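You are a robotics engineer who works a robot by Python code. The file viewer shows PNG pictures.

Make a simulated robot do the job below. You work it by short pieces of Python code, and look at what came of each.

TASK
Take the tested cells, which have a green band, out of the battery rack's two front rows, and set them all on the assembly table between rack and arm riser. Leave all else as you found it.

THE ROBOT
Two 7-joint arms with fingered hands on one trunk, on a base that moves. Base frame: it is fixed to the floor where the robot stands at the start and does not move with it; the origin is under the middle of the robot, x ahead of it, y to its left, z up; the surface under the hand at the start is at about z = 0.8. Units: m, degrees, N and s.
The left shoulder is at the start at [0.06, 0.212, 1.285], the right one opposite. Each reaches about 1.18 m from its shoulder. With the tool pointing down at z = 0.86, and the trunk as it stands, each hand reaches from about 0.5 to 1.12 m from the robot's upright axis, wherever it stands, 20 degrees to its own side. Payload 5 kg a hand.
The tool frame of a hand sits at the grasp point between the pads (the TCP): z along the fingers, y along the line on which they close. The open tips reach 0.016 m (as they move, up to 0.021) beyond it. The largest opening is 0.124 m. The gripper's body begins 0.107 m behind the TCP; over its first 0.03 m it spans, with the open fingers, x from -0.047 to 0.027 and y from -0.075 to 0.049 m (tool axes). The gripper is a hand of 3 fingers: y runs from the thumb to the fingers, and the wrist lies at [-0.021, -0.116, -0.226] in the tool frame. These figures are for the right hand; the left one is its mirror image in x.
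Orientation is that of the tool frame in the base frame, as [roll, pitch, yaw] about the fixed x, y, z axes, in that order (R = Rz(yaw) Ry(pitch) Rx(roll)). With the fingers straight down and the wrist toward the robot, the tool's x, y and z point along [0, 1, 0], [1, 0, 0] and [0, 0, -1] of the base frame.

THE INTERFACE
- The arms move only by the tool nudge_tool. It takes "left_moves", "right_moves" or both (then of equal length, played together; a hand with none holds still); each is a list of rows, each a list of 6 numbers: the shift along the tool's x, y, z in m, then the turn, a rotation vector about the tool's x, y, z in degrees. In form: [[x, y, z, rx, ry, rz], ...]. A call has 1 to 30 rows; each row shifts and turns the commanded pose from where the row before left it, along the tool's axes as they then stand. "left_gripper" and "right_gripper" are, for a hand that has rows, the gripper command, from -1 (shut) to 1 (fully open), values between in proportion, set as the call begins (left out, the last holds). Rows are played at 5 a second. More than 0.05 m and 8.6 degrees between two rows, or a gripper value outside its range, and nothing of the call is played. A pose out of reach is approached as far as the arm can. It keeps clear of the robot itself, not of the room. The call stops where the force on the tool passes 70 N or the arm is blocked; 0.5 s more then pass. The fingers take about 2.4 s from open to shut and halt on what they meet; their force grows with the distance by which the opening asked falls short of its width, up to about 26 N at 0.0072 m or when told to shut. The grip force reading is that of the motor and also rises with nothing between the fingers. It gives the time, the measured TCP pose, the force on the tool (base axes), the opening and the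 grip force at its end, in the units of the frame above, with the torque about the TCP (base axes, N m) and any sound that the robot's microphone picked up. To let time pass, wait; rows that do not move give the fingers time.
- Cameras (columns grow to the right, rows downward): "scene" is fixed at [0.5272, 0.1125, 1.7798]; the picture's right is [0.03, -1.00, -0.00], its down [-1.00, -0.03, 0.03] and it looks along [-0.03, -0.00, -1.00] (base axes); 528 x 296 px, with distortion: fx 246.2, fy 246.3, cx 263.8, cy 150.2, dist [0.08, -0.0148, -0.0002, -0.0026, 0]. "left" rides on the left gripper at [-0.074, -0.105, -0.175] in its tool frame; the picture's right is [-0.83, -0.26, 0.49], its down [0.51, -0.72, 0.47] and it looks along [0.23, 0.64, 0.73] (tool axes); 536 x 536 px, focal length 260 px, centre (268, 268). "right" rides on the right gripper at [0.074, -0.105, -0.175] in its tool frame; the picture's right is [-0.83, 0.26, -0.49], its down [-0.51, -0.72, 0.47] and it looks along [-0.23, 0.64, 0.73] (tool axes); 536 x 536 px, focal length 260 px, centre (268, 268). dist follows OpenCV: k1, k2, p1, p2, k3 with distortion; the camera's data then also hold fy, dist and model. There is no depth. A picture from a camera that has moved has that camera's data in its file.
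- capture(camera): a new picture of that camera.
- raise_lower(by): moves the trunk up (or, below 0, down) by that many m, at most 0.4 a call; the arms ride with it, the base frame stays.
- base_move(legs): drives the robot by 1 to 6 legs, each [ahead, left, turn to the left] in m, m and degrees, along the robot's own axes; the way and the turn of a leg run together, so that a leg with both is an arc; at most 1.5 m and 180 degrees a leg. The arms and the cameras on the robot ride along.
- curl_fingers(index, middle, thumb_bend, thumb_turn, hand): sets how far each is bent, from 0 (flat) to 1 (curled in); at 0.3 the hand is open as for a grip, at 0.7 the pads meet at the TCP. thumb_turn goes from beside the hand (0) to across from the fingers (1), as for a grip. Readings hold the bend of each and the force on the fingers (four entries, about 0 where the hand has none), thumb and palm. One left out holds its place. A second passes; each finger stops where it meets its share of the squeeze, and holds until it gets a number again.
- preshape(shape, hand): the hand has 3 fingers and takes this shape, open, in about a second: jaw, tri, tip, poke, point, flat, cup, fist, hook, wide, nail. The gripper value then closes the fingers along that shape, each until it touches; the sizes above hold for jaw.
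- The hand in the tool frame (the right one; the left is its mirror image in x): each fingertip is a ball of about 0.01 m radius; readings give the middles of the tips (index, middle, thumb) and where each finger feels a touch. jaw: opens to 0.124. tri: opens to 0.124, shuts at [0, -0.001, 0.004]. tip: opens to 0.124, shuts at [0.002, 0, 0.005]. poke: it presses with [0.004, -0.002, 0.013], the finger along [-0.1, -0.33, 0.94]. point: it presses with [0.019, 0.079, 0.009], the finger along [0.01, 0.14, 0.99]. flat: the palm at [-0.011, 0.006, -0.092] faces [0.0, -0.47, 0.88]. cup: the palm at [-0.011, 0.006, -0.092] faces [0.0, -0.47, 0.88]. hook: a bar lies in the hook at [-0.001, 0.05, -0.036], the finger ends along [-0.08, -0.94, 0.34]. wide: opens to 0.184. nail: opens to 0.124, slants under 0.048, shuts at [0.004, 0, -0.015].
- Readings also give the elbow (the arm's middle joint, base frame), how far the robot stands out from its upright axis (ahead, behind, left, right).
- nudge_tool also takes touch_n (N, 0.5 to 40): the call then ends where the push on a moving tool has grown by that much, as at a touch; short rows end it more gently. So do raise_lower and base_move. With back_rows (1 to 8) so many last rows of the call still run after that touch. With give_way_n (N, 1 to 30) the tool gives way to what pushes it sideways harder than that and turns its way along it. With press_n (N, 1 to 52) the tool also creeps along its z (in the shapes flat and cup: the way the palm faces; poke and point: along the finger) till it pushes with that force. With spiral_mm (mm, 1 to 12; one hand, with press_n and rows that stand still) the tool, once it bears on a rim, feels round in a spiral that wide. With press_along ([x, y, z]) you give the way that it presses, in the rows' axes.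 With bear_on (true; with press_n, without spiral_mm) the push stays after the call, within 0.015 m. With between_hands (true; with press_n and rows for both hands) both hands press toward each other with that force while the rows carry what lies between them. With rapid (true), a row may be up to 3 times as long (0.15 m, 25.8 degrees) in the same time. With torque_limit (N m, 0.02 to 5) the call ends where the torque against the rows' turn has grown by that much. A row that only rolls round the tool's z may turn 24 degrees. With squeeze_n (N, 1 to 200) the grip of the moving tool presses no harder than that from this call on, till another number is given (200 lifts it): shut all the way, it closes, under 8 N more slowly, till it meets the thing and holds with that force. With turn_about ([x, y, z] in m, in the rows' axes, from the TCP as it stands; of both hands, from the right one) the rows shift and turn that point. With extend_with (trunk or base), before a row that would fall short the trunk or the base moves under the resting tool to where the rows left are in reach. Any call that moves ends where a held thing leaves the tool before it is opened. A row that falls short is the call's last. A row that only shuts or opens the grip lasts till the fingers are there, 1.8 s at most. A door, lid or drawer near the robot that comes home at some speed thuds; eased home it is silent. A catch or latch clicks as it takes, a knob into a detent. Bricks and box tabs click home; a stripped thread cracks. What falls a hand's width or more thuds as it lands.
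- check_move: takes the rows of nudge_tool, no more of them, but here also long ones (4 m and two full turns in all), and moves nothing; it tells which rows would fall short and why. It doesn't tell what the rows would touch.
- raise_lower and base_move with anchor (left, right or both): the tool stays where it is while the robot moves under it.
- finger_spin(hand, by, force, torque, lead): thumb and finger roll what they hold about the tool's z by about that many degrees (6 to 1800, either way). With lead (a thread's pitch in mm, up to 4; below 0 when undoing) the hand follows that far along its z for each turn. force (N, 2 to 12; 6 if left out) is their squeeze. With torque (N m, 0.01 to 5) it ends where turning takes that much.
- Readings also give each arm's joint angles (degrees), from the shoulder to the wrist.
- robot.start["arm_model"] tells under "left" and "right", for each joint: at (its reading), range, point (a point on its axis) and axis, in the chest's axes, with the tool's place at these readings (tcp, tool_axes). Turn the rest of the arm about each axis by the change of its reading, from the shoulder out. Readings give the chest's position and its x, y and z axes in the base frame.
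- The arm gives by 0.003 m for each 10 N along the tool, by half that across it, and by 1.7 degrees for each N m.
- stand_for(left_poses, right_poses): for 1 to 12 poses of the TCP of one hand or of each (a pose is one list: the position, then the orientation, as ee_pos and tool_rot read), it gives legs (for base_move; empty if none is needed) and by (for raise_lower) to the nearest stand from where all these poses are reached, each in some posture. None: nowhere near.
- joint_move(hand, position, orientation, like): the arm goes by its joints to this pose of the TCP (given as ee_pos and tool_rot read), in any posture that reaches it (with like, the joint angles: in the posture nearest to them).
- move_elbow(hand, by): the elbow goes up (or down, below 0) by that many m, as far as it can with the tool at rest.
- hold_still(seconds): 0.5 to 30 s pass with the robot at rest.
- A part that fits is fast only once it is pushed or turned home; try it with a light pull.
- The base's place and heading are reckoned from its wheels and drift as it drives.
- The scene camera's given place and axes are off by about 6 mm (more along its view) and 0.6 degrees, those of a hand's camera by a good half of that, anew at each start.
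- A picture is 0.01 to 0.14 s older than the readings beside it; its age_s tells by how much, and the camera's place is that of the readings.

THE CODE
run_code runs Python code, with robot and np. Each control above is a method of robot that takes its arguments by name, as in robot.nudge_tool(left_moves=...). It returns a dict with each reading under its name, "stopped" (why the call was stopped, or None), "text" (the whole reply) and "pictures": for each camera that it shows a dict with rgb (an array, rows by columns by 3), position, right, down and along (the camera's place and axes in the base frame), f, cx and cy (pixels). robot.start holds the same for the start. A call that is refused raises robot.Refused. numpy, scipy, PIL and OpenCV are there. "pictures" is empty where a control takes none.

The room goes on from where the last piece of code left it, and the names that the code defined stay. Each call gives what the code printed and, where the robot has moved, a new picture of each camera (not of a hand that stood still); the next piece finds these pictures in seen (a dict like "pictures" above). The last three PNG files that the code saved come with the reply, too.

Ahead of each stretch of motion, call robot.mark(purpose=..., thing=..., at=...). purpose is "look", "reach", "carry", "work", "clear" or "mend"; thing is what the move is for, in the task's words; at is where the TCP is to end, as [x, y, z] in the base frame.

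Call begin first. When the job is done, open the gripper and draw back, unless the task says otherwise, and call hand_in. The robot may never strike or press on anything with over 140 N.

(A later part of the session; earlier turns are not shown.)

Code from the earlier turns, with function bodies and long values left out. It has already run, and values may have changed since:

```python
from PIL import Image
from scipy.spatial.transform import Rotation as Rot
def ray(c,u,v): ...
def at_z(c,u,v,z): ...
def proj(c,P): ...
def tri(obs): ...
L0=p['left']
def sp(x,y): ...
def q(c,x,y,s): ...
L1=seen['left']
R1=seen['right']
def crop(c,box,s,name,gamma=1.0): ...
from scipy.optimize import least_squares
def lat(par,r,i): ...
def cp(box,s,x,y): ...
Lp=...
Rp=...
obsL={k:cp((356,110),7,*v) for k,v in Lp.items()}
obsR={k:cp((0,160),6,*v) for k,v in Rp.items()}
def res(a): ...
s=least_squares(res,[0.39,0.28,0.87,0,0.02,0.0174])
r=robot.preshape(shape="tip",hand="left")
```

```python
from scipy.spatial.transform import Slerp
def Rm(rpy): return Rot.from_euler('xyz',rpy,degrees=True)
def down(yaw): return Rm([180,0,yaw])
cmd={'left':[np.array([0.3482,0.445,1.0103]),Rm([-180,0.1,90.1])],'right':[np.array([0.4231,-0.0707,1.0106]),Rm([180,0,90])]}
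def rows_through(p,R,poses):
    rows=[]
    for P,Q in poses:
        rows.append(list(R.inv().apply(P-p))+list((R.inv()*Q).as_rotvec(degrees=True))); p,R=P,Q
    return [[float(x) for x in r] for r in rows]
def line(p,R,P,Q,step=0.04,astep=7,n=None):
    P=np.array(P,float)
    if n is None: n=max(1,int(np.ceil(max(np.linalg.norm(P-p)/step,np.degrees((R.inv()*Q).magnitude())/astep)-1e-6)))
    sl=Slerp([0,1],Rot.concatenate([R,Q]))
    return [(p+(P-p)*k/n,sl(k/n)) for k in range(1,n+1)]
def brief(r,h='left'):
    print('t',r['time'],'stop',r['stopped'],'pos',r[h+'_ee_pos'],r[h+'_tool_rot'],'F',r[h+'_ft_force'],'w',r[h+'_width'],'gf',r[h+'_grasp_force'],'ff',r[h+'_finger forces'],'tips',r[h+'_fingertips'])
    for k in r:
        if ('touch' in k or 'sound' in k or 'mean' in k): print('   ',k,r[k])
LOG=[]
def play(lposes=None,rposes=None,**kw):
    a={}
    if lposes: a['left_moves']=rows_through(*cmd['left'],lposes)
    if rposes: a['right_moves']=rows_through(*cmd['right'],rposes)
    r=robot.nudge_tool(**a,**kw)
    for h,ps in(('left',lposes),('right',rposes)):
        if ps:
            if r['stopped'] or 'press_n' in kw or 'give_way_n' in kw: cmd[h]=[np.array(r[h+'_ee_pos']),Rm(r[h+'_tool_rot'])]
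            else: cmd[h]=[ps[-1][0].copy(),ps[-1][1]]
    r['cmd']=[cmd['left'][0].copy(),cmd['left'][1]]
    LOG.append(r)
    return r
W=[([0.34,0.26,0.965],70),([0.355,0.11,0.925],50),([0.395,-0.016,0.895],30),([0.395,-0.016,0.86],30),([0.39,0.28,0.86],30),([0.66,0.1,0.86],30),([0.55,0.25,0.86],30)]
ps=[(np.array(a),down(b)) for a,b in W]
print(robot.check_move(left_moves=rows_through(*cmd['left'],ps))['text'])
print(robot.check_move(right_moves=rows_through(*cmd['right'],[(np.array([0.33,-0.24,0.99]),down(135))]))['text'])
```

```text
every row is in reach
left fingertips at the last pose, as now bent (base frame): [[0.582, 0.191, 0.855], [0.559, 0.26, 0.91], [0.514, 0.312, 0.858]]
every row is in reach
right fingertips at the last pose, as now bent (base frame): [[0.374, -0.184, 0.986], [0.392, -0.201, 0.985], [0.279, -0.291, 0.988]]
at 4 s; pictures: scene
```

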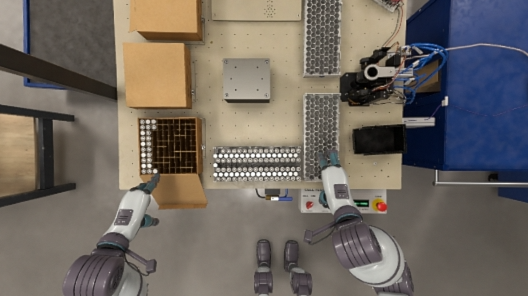

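```python
robot.mark(purpose="reach",thing="tested cell at the right end of the front row",at=[0.395,-0.016,0.90])
r=play(line(*cmd['left'],[0.34,0.25,0.965],down(72),n=8),line(*cmd['right'],[0.33,-0.24,0.99],down(135),n=8),left_gripper=-0.64)
brief(r); print(r['pictures'].keys(), r['right_ee_pos'],r['right_tool_rot'], r['chest position'])
```

```text
t 5.7 stop None pos [0.3399, 0.2492, 0.9653] [-180.0, -0.2, 71.9] F [0.9, -0.1, -0.5] w 0.0245 gf 11.1 ff [0.1, 0.0, 0.0, 0.0, 0.0, 0.0] tips [[-0.0022, 0.0198, 0.0047], [0.0132, -0.0035, -0.0572], [-0.0009, -0.0234, 0.0044]]
dict_keys([]) [0.3302, -0.2405, 0.9909] [179.8, 0.2, 134.9] [-0.2394, 0.001, 1.2914]
at 6 s; pictures: scene, right, left
```

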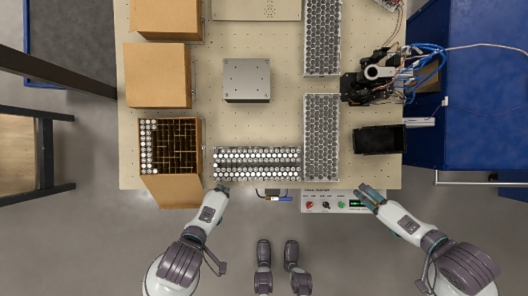

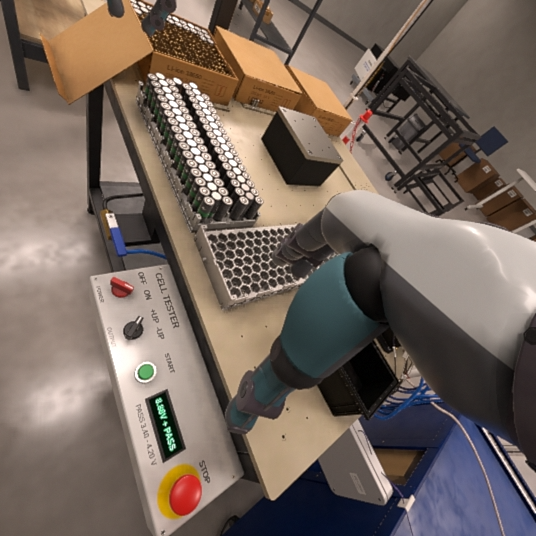

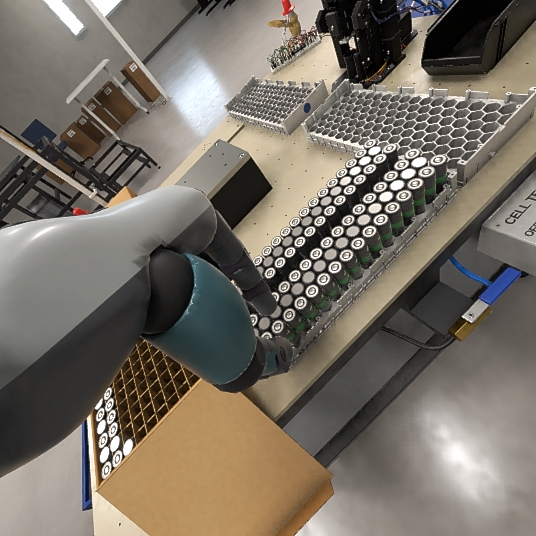

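```python
L2=seen['left'];R2=seen['right'];S2=seen['scene']; cmd2=[cmd['left'][0].copy(),cmd['left'][1]]; r2=r
crop(L2,(220,130,470,400),5.5,'l.png',0.65)
crop(R2,(130,60,280,240),7,'r.png',0.65)
crop(L2,(230,270,340,390),11,'s.png',0.55)
print(r['text'])
```

```text
time: 5.7
left_ee_pos: [0.3399, 0.2492, 0.9653]
left_tool_rot: [-180.0, -0.2, 71.9]
left_ft_force: [0.9, -0.1, -0.5]
left_ft_torque: [0.01, -0.05, 0.01]
left_width: 0.0245
left_grasp_force: 11.1
left_shape: tip
left_bend: [0.63, 0.93, 0.62, 1.0]
left_finger forces: [0.1, 0.0, 0.0, 0.0, 0.0, 0.0]
left_fingertips: [[-0.0022, 0.0198, 0.0047], [0.0132, -0.0035, -0.0572], [-0.0009, -0.0234, 0.0044]]
left_joint angles: [40.5, 30.7, -5.1, 126.9, 37.8, -97.9, 9.0]
left_elbow: [-0.062, 0.4547, 0.897]
right_ee_pos: [0.3302, -0.2405, 0.9909]
right_tool_rot: [179.8, 0.2, 134.9]
right_ft_force: [0.4, -0.1, 0.6]
right_ft_torque: [-0.02, 0.03, 0.01]
right_width: 0.1235
right_grasp_force: 0.1
right_shape: jaw
right_bend: [0.3, 0.3, 0.3, 0.97]
right_finger forces: [0.1, 0.1, 0.0, 0.0, 0.0, 0.0]
right_fingertips: [[0.0091, 0.0711, 0.0035], [-0.0162, 0.0722, 0.005], [-0.0001, -0.0719, 0.0023]]
right_joint angles: [44.8, 38.0, -6.6, 122.6, 60.9, -93.9, -9.6]
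right_elbow: [-0.0473, -0.5013, 0.9447]
left joints allow a turn about the tool's z of: [210.0, -40.0]
right joints allow a turn about the tool's z of: [70.0, -190.0]
trunk travel left (down, up): [-0.475, 0.088]
robot x, y, heading: [-0.2854, 0.0047, -0.2]
stands out: [0.699, 0.26, 0.541, 0.596]
chest position: [-0.2394, 0.001, 1.2914]
chest axes: [[0.9204, -0.0003, -0.3911], [0.0004, 1.0, 0.0002], [0.3911, -0.0003, 0.9204]]
at 6 s; pictures: l.png, r.png, s.png
```

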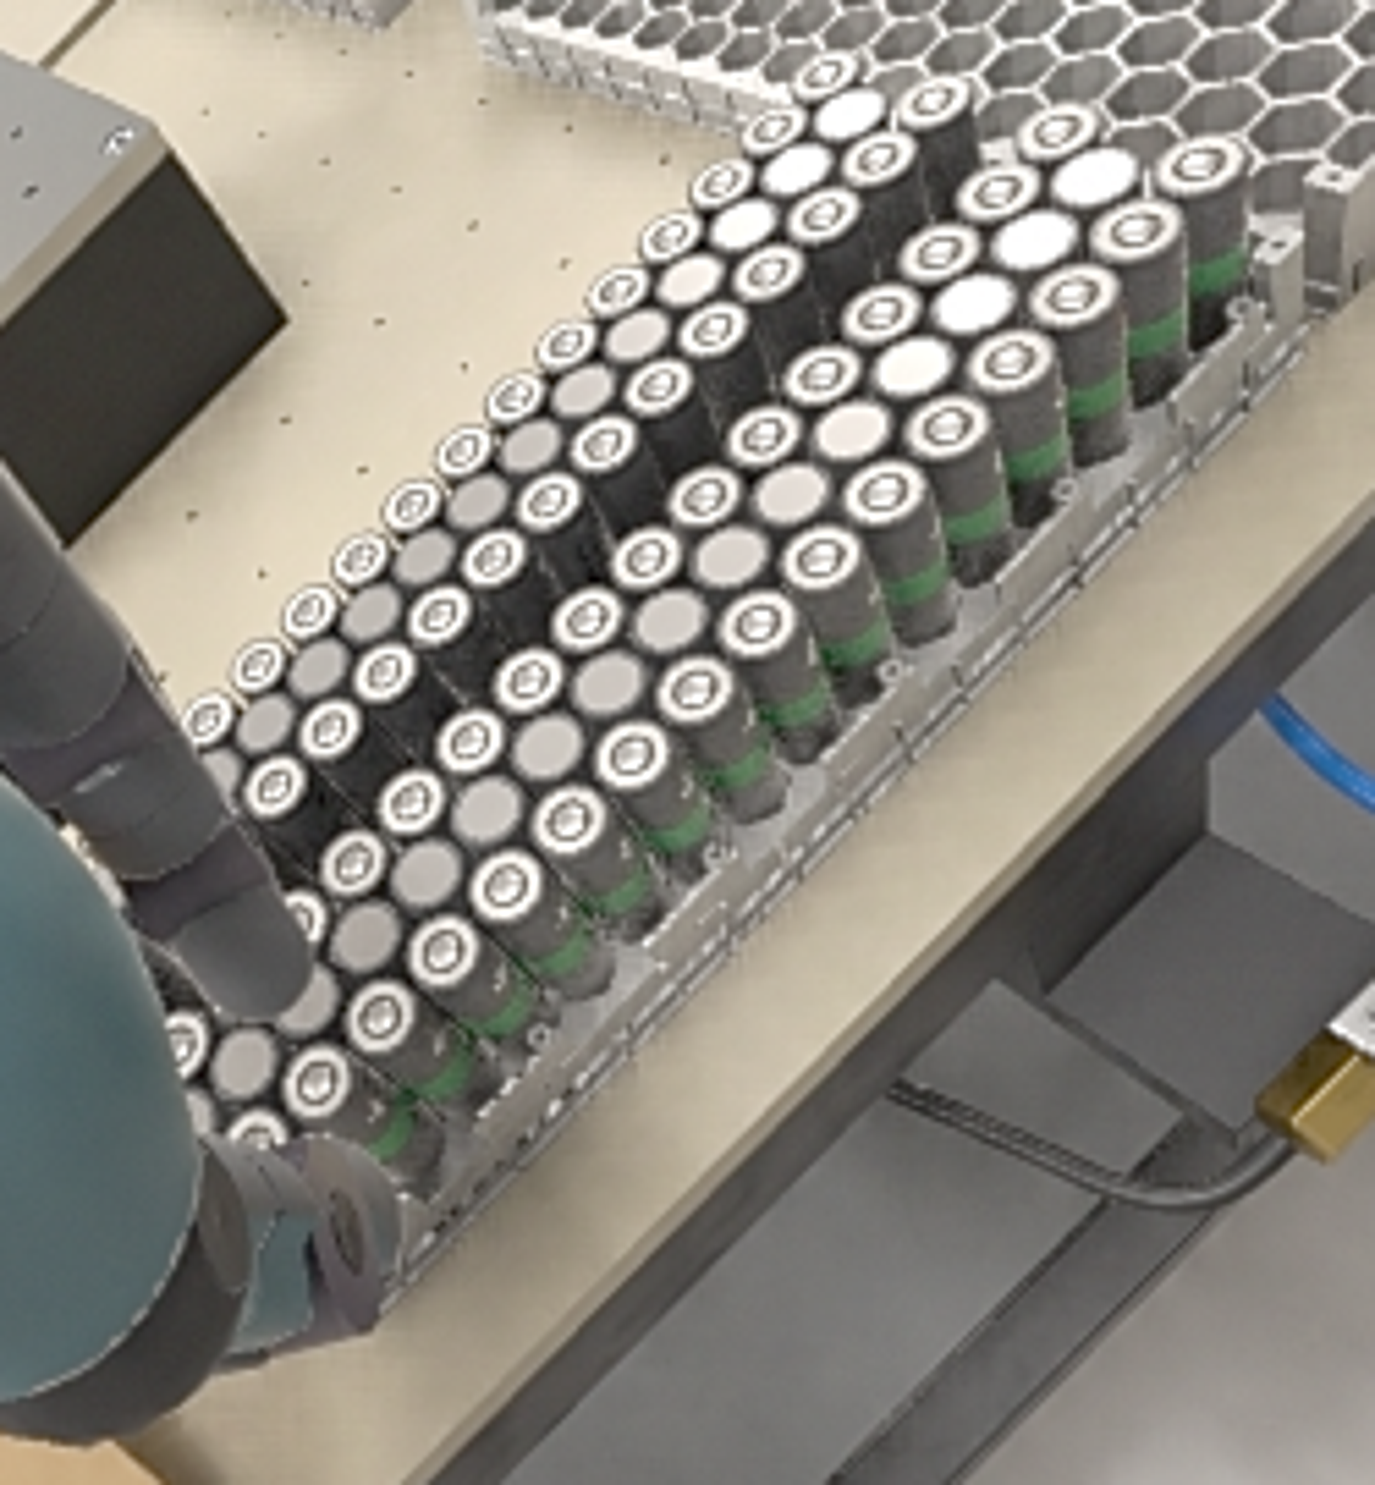

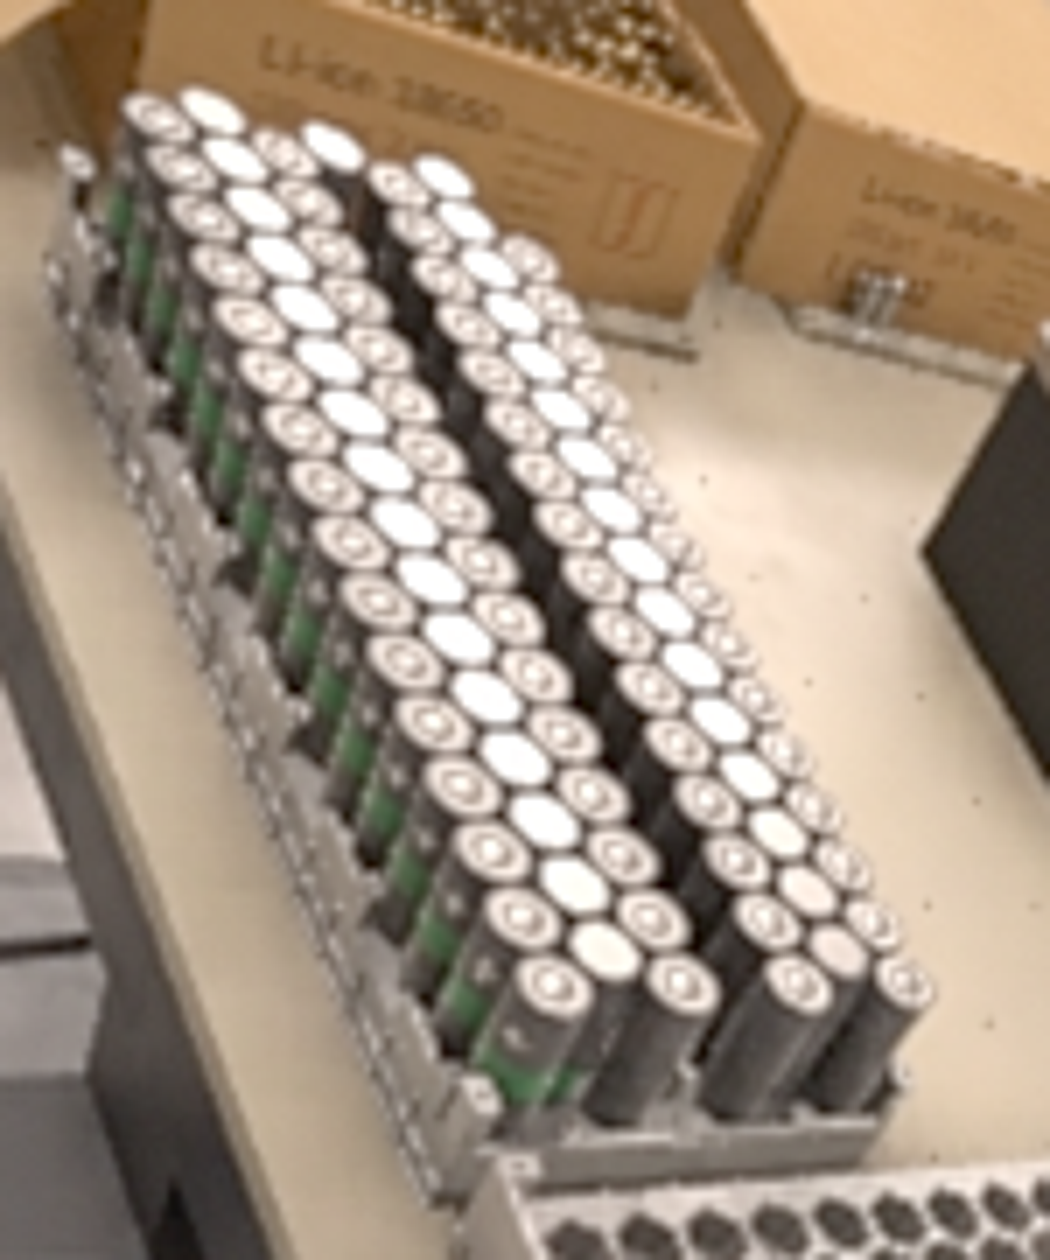

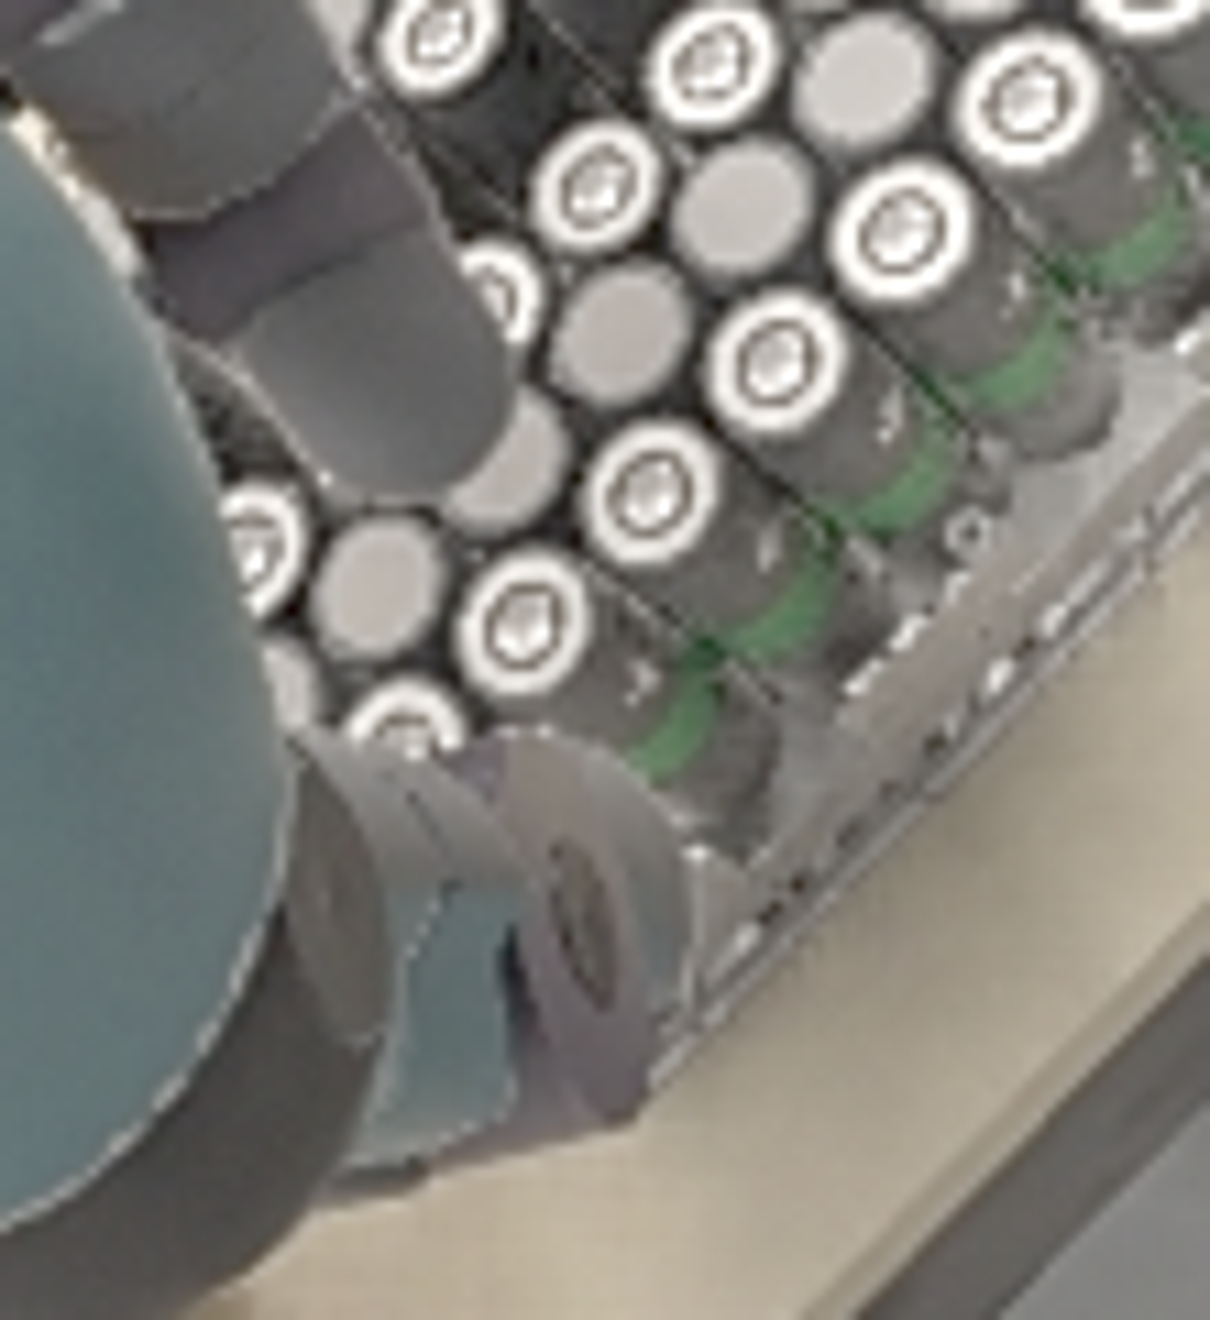

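```python
from scipy.ndimage import map_coordinates
from scipy.optimize import minimize
PITCH=0.02
present={(r_,i) for r_ in (0,1,2,4,5,6) for i in range(16)}|{(3,0)}
present.discard((6,0))
# rack frame: origin at top of front-left cell, x to the back, y to the left, z up (unit pitch 0.02)
def cell(k): return np.array([k[0]*PITCH*np.sqrt(3)/2,-(k[1]-0.5*(k[0]%2))*PITCH,0.0])
def camdict(Rc,pc):
    M=Rc.as_matrix(); return dict(position=pc,right=M[:,0],down=M[:,1],along=M[:,2],f=260.,cx=268.,cy=268.)
def campose(c):
    return Rot.from_matrix(np.stack([c['right'],c['down'],c['along']],1)),np.array(c['position'])
ANG=np.linspace(0,2*np.pi,48,endpoint=False); CIR=np.stack([np.cos(ANG),np.sin(ANG),0*ANG],1)
def samp(g,c,P):
    uv=proj(c,P); return map_coordinates(g,[uv[:,1],uv[:,0]],order=1,mode='nearest')
def findtop(g,c,P,search=0.003,rad=0.0082):
    def sc(d):
        Q=P+np.array([d[0],d[1],0])
        e=samp(g,c,Q+CIR*(rad-0.0009))-samp(g,c,Q+CIR*(rad+0.0009))
        return np.sqrt(np.clip(e,0,None)+5).mean(),e
    gs=np.arange(-search,search+1e-9,0.00075)
    d0=max(((a,b) for a in gs for b in gs),key=lambda d:sc(d)[0])
    s=minimize(lambda d:-sc(d/1000)[0],np.array(d0)*1000,method='Nelder-Mead',options=dict(xatol=0.02,fatol=1e-3,initial_simplex=np.array(d0)*1000+np.array([[0,0],[.4,0],[0,.4]])))
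    d=s.x/1000; e=sc(d)[1]
    return P+np.array([d[0],d[1],0]),np.percentile(e,15)
def pnp(rgb,Rc,pc,keys=None,iters=2,search=0.004):
    g=rgb.astype(float).mean(2)
    for it in range(iters):
        c=camdict(Rc,pc); ob={}
        for k in (keys or present):
            uv=proj(c,cell(k))[0]
            if (cell(k)-pc)@c['along']<0.03 or uv.min()<14 or uv.max()>521: continue
            Q,ql=findtop(g,c,cell(k),search if it==0 else 0.0015)
            if ql>22: ob[k]=proj(c,Q)[0]
        ks=list(ob); P=np.array([cell(k) for k in ks]); U=np.array([ob[k] for k in ks])
        f=lambda a:(proj(camdict(Rot.from_rotvec(a[:3])*Rc,pc+a[3:]),P)-U).ravel()
        s=least_squares(f,np.zeros(6),loss='soft_l1',f_scale=0.3,x_scale=[1,1,1,.2,.2,.2])
        Rc,pc=Rot.from_rotvec(s.x[:3])*Rc,pc+s.x[3:]
    e=np.linalg.norm(s.fun.reshape(-1,2),axis=1)
    return Rc,pc,{k:ob[k] for k,x in zip(ks,e) if x<1.0},np.median(e)
RK=[Rot.from_euler('z',0.026),np.array([0.3871,0.2759,0.8681])]
def to_rack(c,RK):
    Rc,pc=campose(c); return RK[0].inv()*Rc,RK[0].inv().apply(pc-RK[1])
VIEWS=[]
for c,tp in ((L1,[np.array([0.3480,0.445,1.0098]),Rm([-180,0.1,90.1])]),(L2,[np.array([0.3399,0.2495,0.9652]),Rm([-180,-0.1,71.95])])):
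    Rc,pc,ob,e=pnp(c['rgb'],*to_rack(c,RK),iters=3,search=0.006)
    Rw,pw=campose(c); Rk=Rw*Rc.inv()
    print(len(ob),e,'rack in base',(pw-Rk.apply(pc)).round(4),Rk.as_euler('xyz',degrees=True).round(2))
    VIEWS.append(dict(ob=ob,tp=tp,Rc=Rc,pc=pc,c=c))
# nominal mount
for c,r_ in ((L0,robot.start),(L2,r2)):
    Rw,pw=campose(c); Rt=Rm(r_['left_tool_rot']); print(Rt.inv().apply(pw-np.array(r_['left_ee_pos'])).round(4),(Rt.inv()*Rw).as_matrix().round(4).T.tolist())
crop(R2,(80,0,220,70),9,'r.png',0.6)
```

```text
47 0.1758480079333178 rack in base [0.387  0.2762 0.8689] [-0.04 -0.01  1.51]
80 0.11376268136938304 rack in base [0.3877 0.2806 0.8712] [ 0.15 -0.4   1.4 ]
[-0.0738 -0.106  -0.1751] [[-0.8292, -0.2619, 0.4939], [0.5087, -0.7198, 0.4724], [0.2317, 0.6429, 0.73]]
[-0.0736 -0.1058 -0.175 ] [[-0.8291, -0.2652, 0.4921], [0.5097, -0.7203, 0.4705], [0.2297, 0.6409, 0.7324]]
at 6 s; pictures: r.png
```

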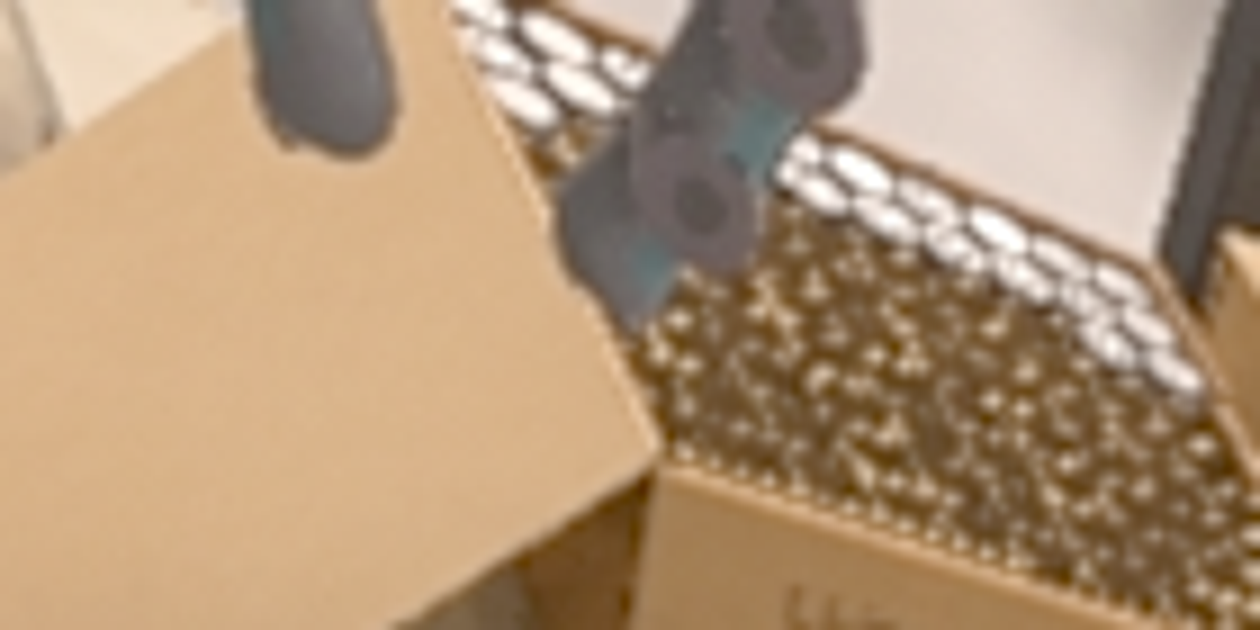

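```python
def ori(yaw,beta): return down(yaw)*Rot.from_euler('y',beta,degrees=True)
def view(r=None,c=None,search=0.005):
    c=c or robot.capture(camera='left')['pictures']['left']
    Rc,pc,ob,e=pnp(c['rgb'],*to_rack(c,RK),iters=3,search=search)
    Rw,pw=campose(c); Rk=Rw*Rc.inv()
    print(len(ob),round(e,3),'rack in base',(pw-Rk.apply(pc)).round(4),Rk.as_euler('xyz',degrees=True).round(2))
    return dict(ob=ob,tp=[cmd['left'][0].copy(),cmd['left'][1]],Rc=Rc,pc=pc,c=c,r=r)
RK=[Rot.from_euler('z',0.0255),np.array([0.3877,0.280,0.871])]
r=play(line(*cmd['left'],[0.355,0.10,0.925],ori(48,14),n=6)); brief(r)
v=view(r); VIEWS.append(v)
r=play(line(*cmd['left'],[0.385,-0.022,0.897],ori(31.5,20),n=5)); brief(r)
v=view(r); VIEWS.append(v)
```

```text
t 7.5 stop None pos [0.3546, 0.0995, 0.9242] [-179.8, -14.1, 47.7] F [0.3, -0.3, -0.5] w 0.024 gf 0.1 ff [0.0, 0.0, 0.0, 0.1, 0.1, 0.0] tips [[-0.0017, 0.0208, 0.0042], [0.0132, -0.0035, -0.0572], [-0.0003, -0.0215, 0.0036]]
55 0.182 rack in base [0.3863 0.2844 0.8714] [-0.14 -0.31  1.62]
t 9.0 stop None pos [0.3842, -0.0207, 0.8972] [179.9, -20.0, 31.5] F [0.3, 0.5, -0.1] w 0.024 gf 0.0 ff [0.0, 0.1, 0.0, 0.0, 0.1, 0.0] tips [[-0.0017, 0.0208, 0.0042], [0.0132, -0.0035, -0.0572], [-0.0003, -0.0215, 0.0036]]
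31 0.234 rack in base [0.3872 0.2877 0.8698] [ 0.05 -0.11  1.55]
at 9 s; pictures: scene, left
```

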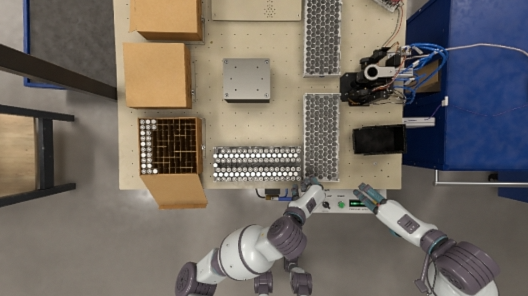

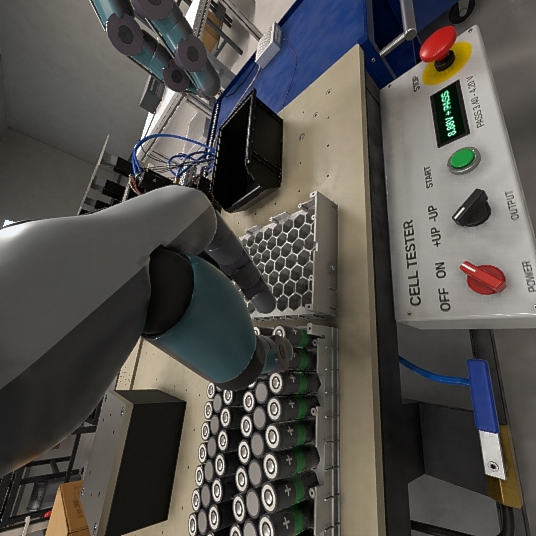

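```python
Mn=np.array([[-0.8292,-0.2635,0.493],[0.5092,-0.720,0.4715],[0.2307,0.6419,0.7312]]).T
RMN=Rot.from_matrix(Mn); PMN=np.array([-0.0738,-0.1055,-0.175])
def calib(V,verbose=True):
    # unknown: mount rot(3), mount pos(3), rack xyz, rack yaw, scale
    def parts(a): return RMN*Rot.from_rotvec(a[:3]),PMN+a[3:6],Rot.from_euler('z',a[9]),a[6:9],a[10]
    def tool(v,a):
        Rmt,pmt,Rk,pk,sc=parts(a)
        Rw=Rk*v['Rc']; pw=pk+Rk.apply(v['pc']*sc); Rt=Rw*Rmt.inv(); return pw-Rt.apply(pmt),Rt
    def f(a):
        o=[a[:3]/np.radians(0.4),a[3:6]/0.004,[(a[10]-1)/0.03]]
        for v in V:
            pt,Rt=tool(v,a); tp=v['tp']
            if v.get('r') is not None:
                tp=[(tp[0]+np.array(v['r']['left_ee_pos']))/2,Rot.concatenate([tp[1],Rm(v['r']['left_tool_rot'])]).mean()]
            o+=[(pt-tp[0])/0.0007,(Rt*tp[1].inv()).as_rotvec()/np.radians(0.2)]
        return np.concatenate(o)
    s=least_squares(f,[0,0,0,0,0,0,.387,.28,.87,.026,1],x_scale=0.01)
    cov=np.linalg.inv(s.jac.T@s.jac)
    if verbose:
        print('mount rot deg',np.degrees(s.x[:3]).round(2),'mount mm',(s.x[3:6]*1e3).round(1),'rack',s.x[6:].round(4));print('sd',np.sqrt(np.diag(cov)).round(4))
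        print(s.fun[7:].reshape(-1,6).round(1))
    return parts(s.x)
CAL=calib(VIEWS)
R3=robot.capture(camera='right')['pictures']['right']; L3=seen['left']
crop(R3,(110,90,300,280),7,'r.png',0.6)
crop(L3,(210,250,350,430),8,'l.png',0.6)
```

```text
mount rot deg [-0.26  0.14 -0.13] mount mm [2.4 2.8 1. ] rack [0.3873 0.281  0.873  0.0297 0.9858]
sd [0.003  0.0023 0.0032 0.0013 0.0023 0.0033 0.0028 0.0019 0.0035 0.0043
 0.0045]
[[ 0.1  0.2  0.2  0.3 -0.7  0.1]
 [-0.2 -0.4 -0.1 -0.1  0.9  0.2]
 [ 0.4  0.6 -1.2  0.3  0.3 -0.6]
 [-0.3 -0.4  1.1 -0.3  0.   0.5]]
at 9 s; pictures: r.png, l.png
```

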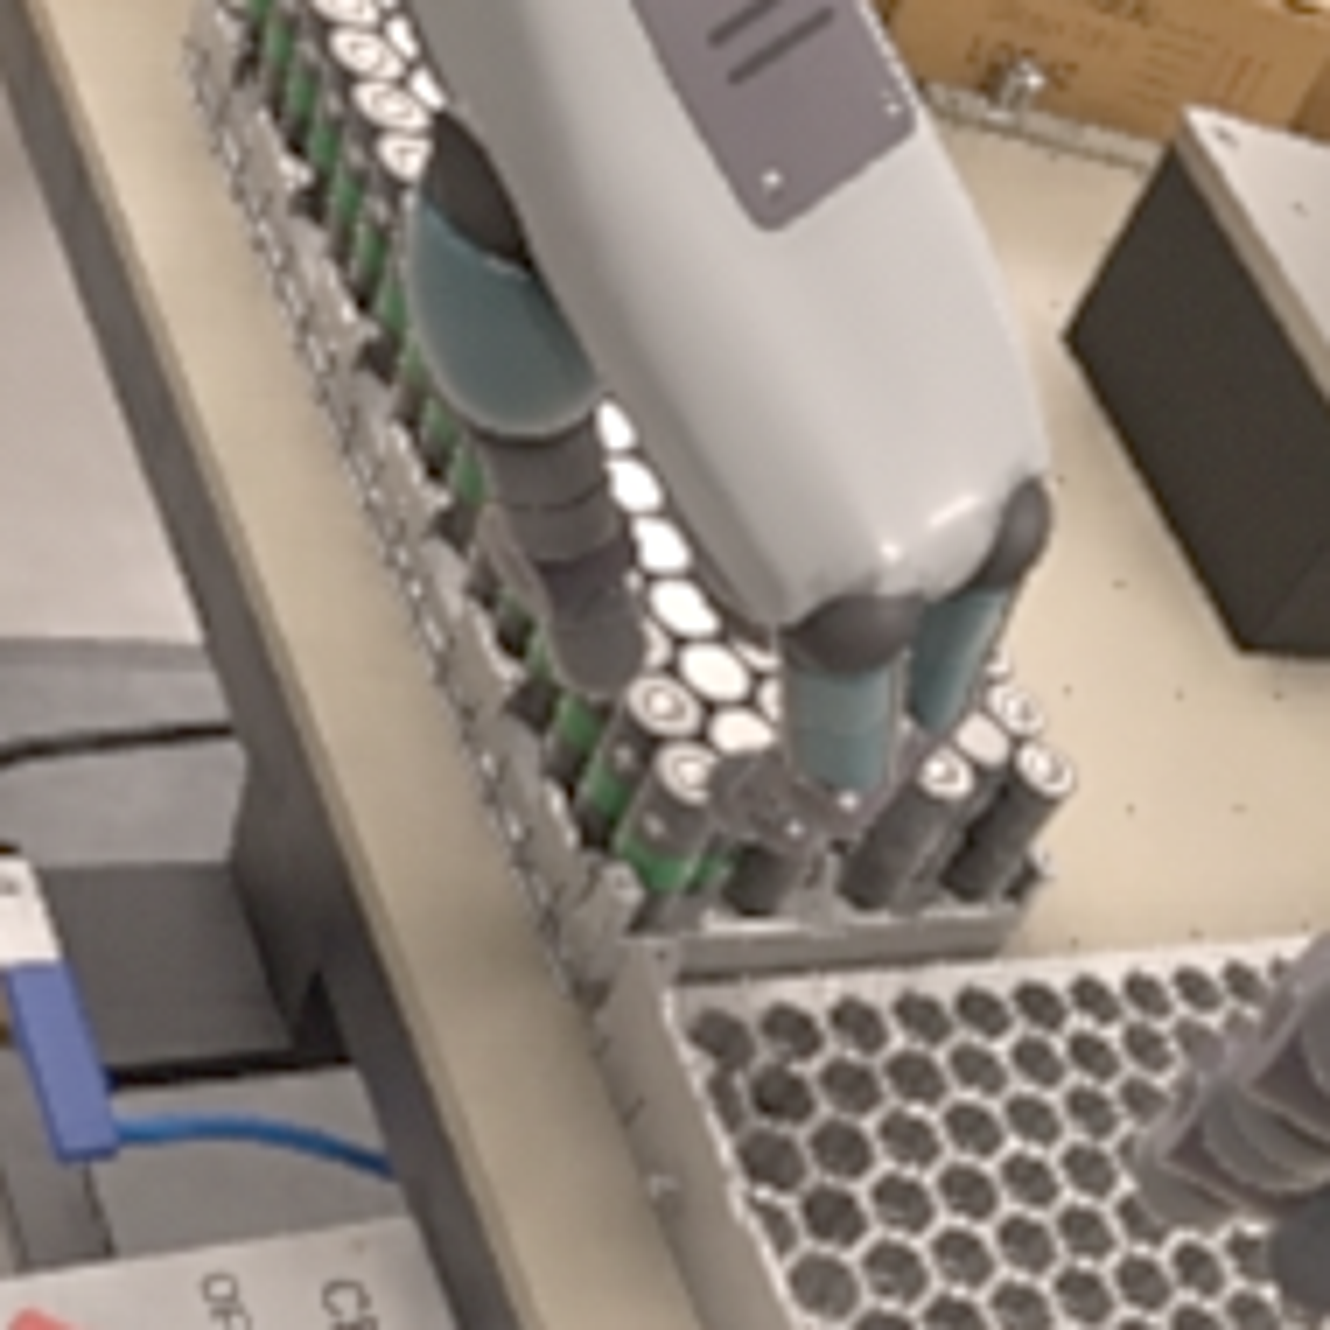

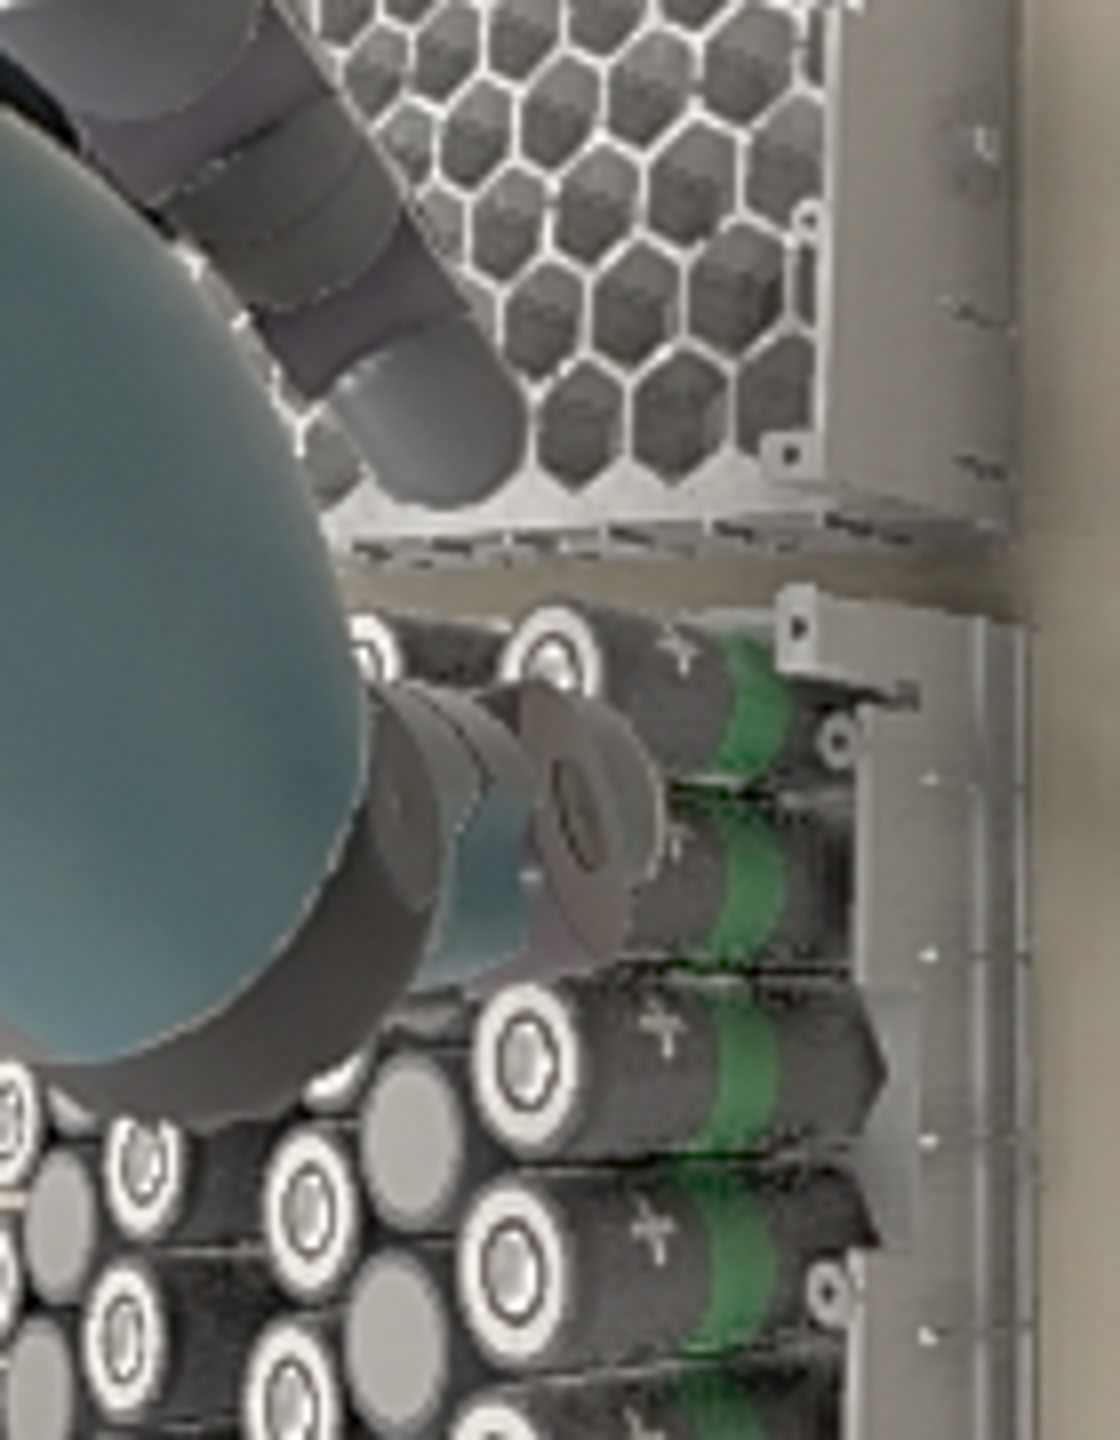

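```python
from PIL import ImageDraw
def overlay(c,box,s,name,circles=(),gamma=0.6):
    a=(((c['rgb']/255.)**gamma)*255).astype(np.uint8)
    im=Image.fromarray(a).crop(box); im=im.resize((int(im.width*s),int(im.height*s)),Image.BICUBIC); d=ImageDraw.Draw(im)
    for uv,col in circles:
        pts=[((u-box[0]+.5)*s-.5,(v-box[1]+.5)*s-.5) for u,v in uv]
        d.line(pts+pts[:1],fill=col,width=1)
    im.save(name)
def ball(c,P,rad):
    d=P-np.array(c['position']); d/=np.linalg.norm(d); a=np.cross(d,[0.3,0.2,1]);a/=np.linalg.norm(a);b=np.cross(d,a)
    return proj(c,P+rad*(np.outer(np.cos(ANG),a)+np.outer(np.sin(ANG),b)))
RKr=[Rot.from_euler('z',0.0257),np.array([0.3976,0.2847,0.8626])]
Rc,pc=to_rack(R2,RKr)
man={(0,15):(555,987),(2,15):(683,985),(4,15):(798,982),(6,15):(903,980),(0,0):(158,117),(1,0):(213,111),(3,0):(333,146),(5,0):(443,177),(1,15):(603,950),(1,8):(432,579)}
U=np.array([cp((130,60),7,*v) for v in man.values()]);P=np.array([cell(k) for k in man])
s=least_squares(lambda a:(proj(camdict(Rot.from_rotvec(a[:3])*Rc,pc+a[3:]),P)-U).ravel(),np.zeros(6)); print(np.abs(s.fun).max())
RcR,pcR,obR,e=pnp(R2['rgb'],Rot.from_rotvec(s.x[:3])*Rc,pc+s.x[3:],iters=2,search=0.002); print(len(obR),e,pcR)
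def tool_in_rack(v,CAL):
    Rmt,pmt,Rk,pk,sc=CAL; Rt=v['Rc']*Rmt.inv(); return v['pc']*sc-Rt.apply(pmt),Rt
v=VIEWS[-1]; pt,Rt=tool_in_rack(v,CAL); sc=CAL[4]
tips=pt+Rt.apply(np.array(v['r']['left_fingertips']))
print('tips rel. target',((tips-cell((0,15))*sc)*1e3).round(1))
cR=camdict(RcR,pcR*sc); cL=camdict(v['Rc'],v['pc']*sc)
overlay(R3,(170,165,250,225),16,'r.png',[(ball(cR,tips[0],.01),'red'),(ball(cR,tips[2],.01),'yellow')]+[(proj(cR,cell(k)*sc+CIR*.0092),'cyan') for k in [(0,15),(0,14),(4,15),(6,15)]])
overlay(L3,(230,270,320,400),11,'l.png',[(ball(cL,tips[0],.01),'red'),(ball(cL,tips[2],.01),'yellow')]+[(proj(cL,cell(k)*sc+CIR*.0092+[0,0,dz]),'cyan') for k in [(0,15),(0,13)] for dz in (0,-0.03,-0.05)])
```

```text
5.721818935604006
70 0.13738515923404 [-0.21002143 -0.54810371  0.30242556]
tips rel. target [[ -1.7 -24.9  20.4]
 [-19.9  -7.2  83.1]
 [-21.8  12.4  21.4]]
at 9 s; pictures: r.png, l.png
```

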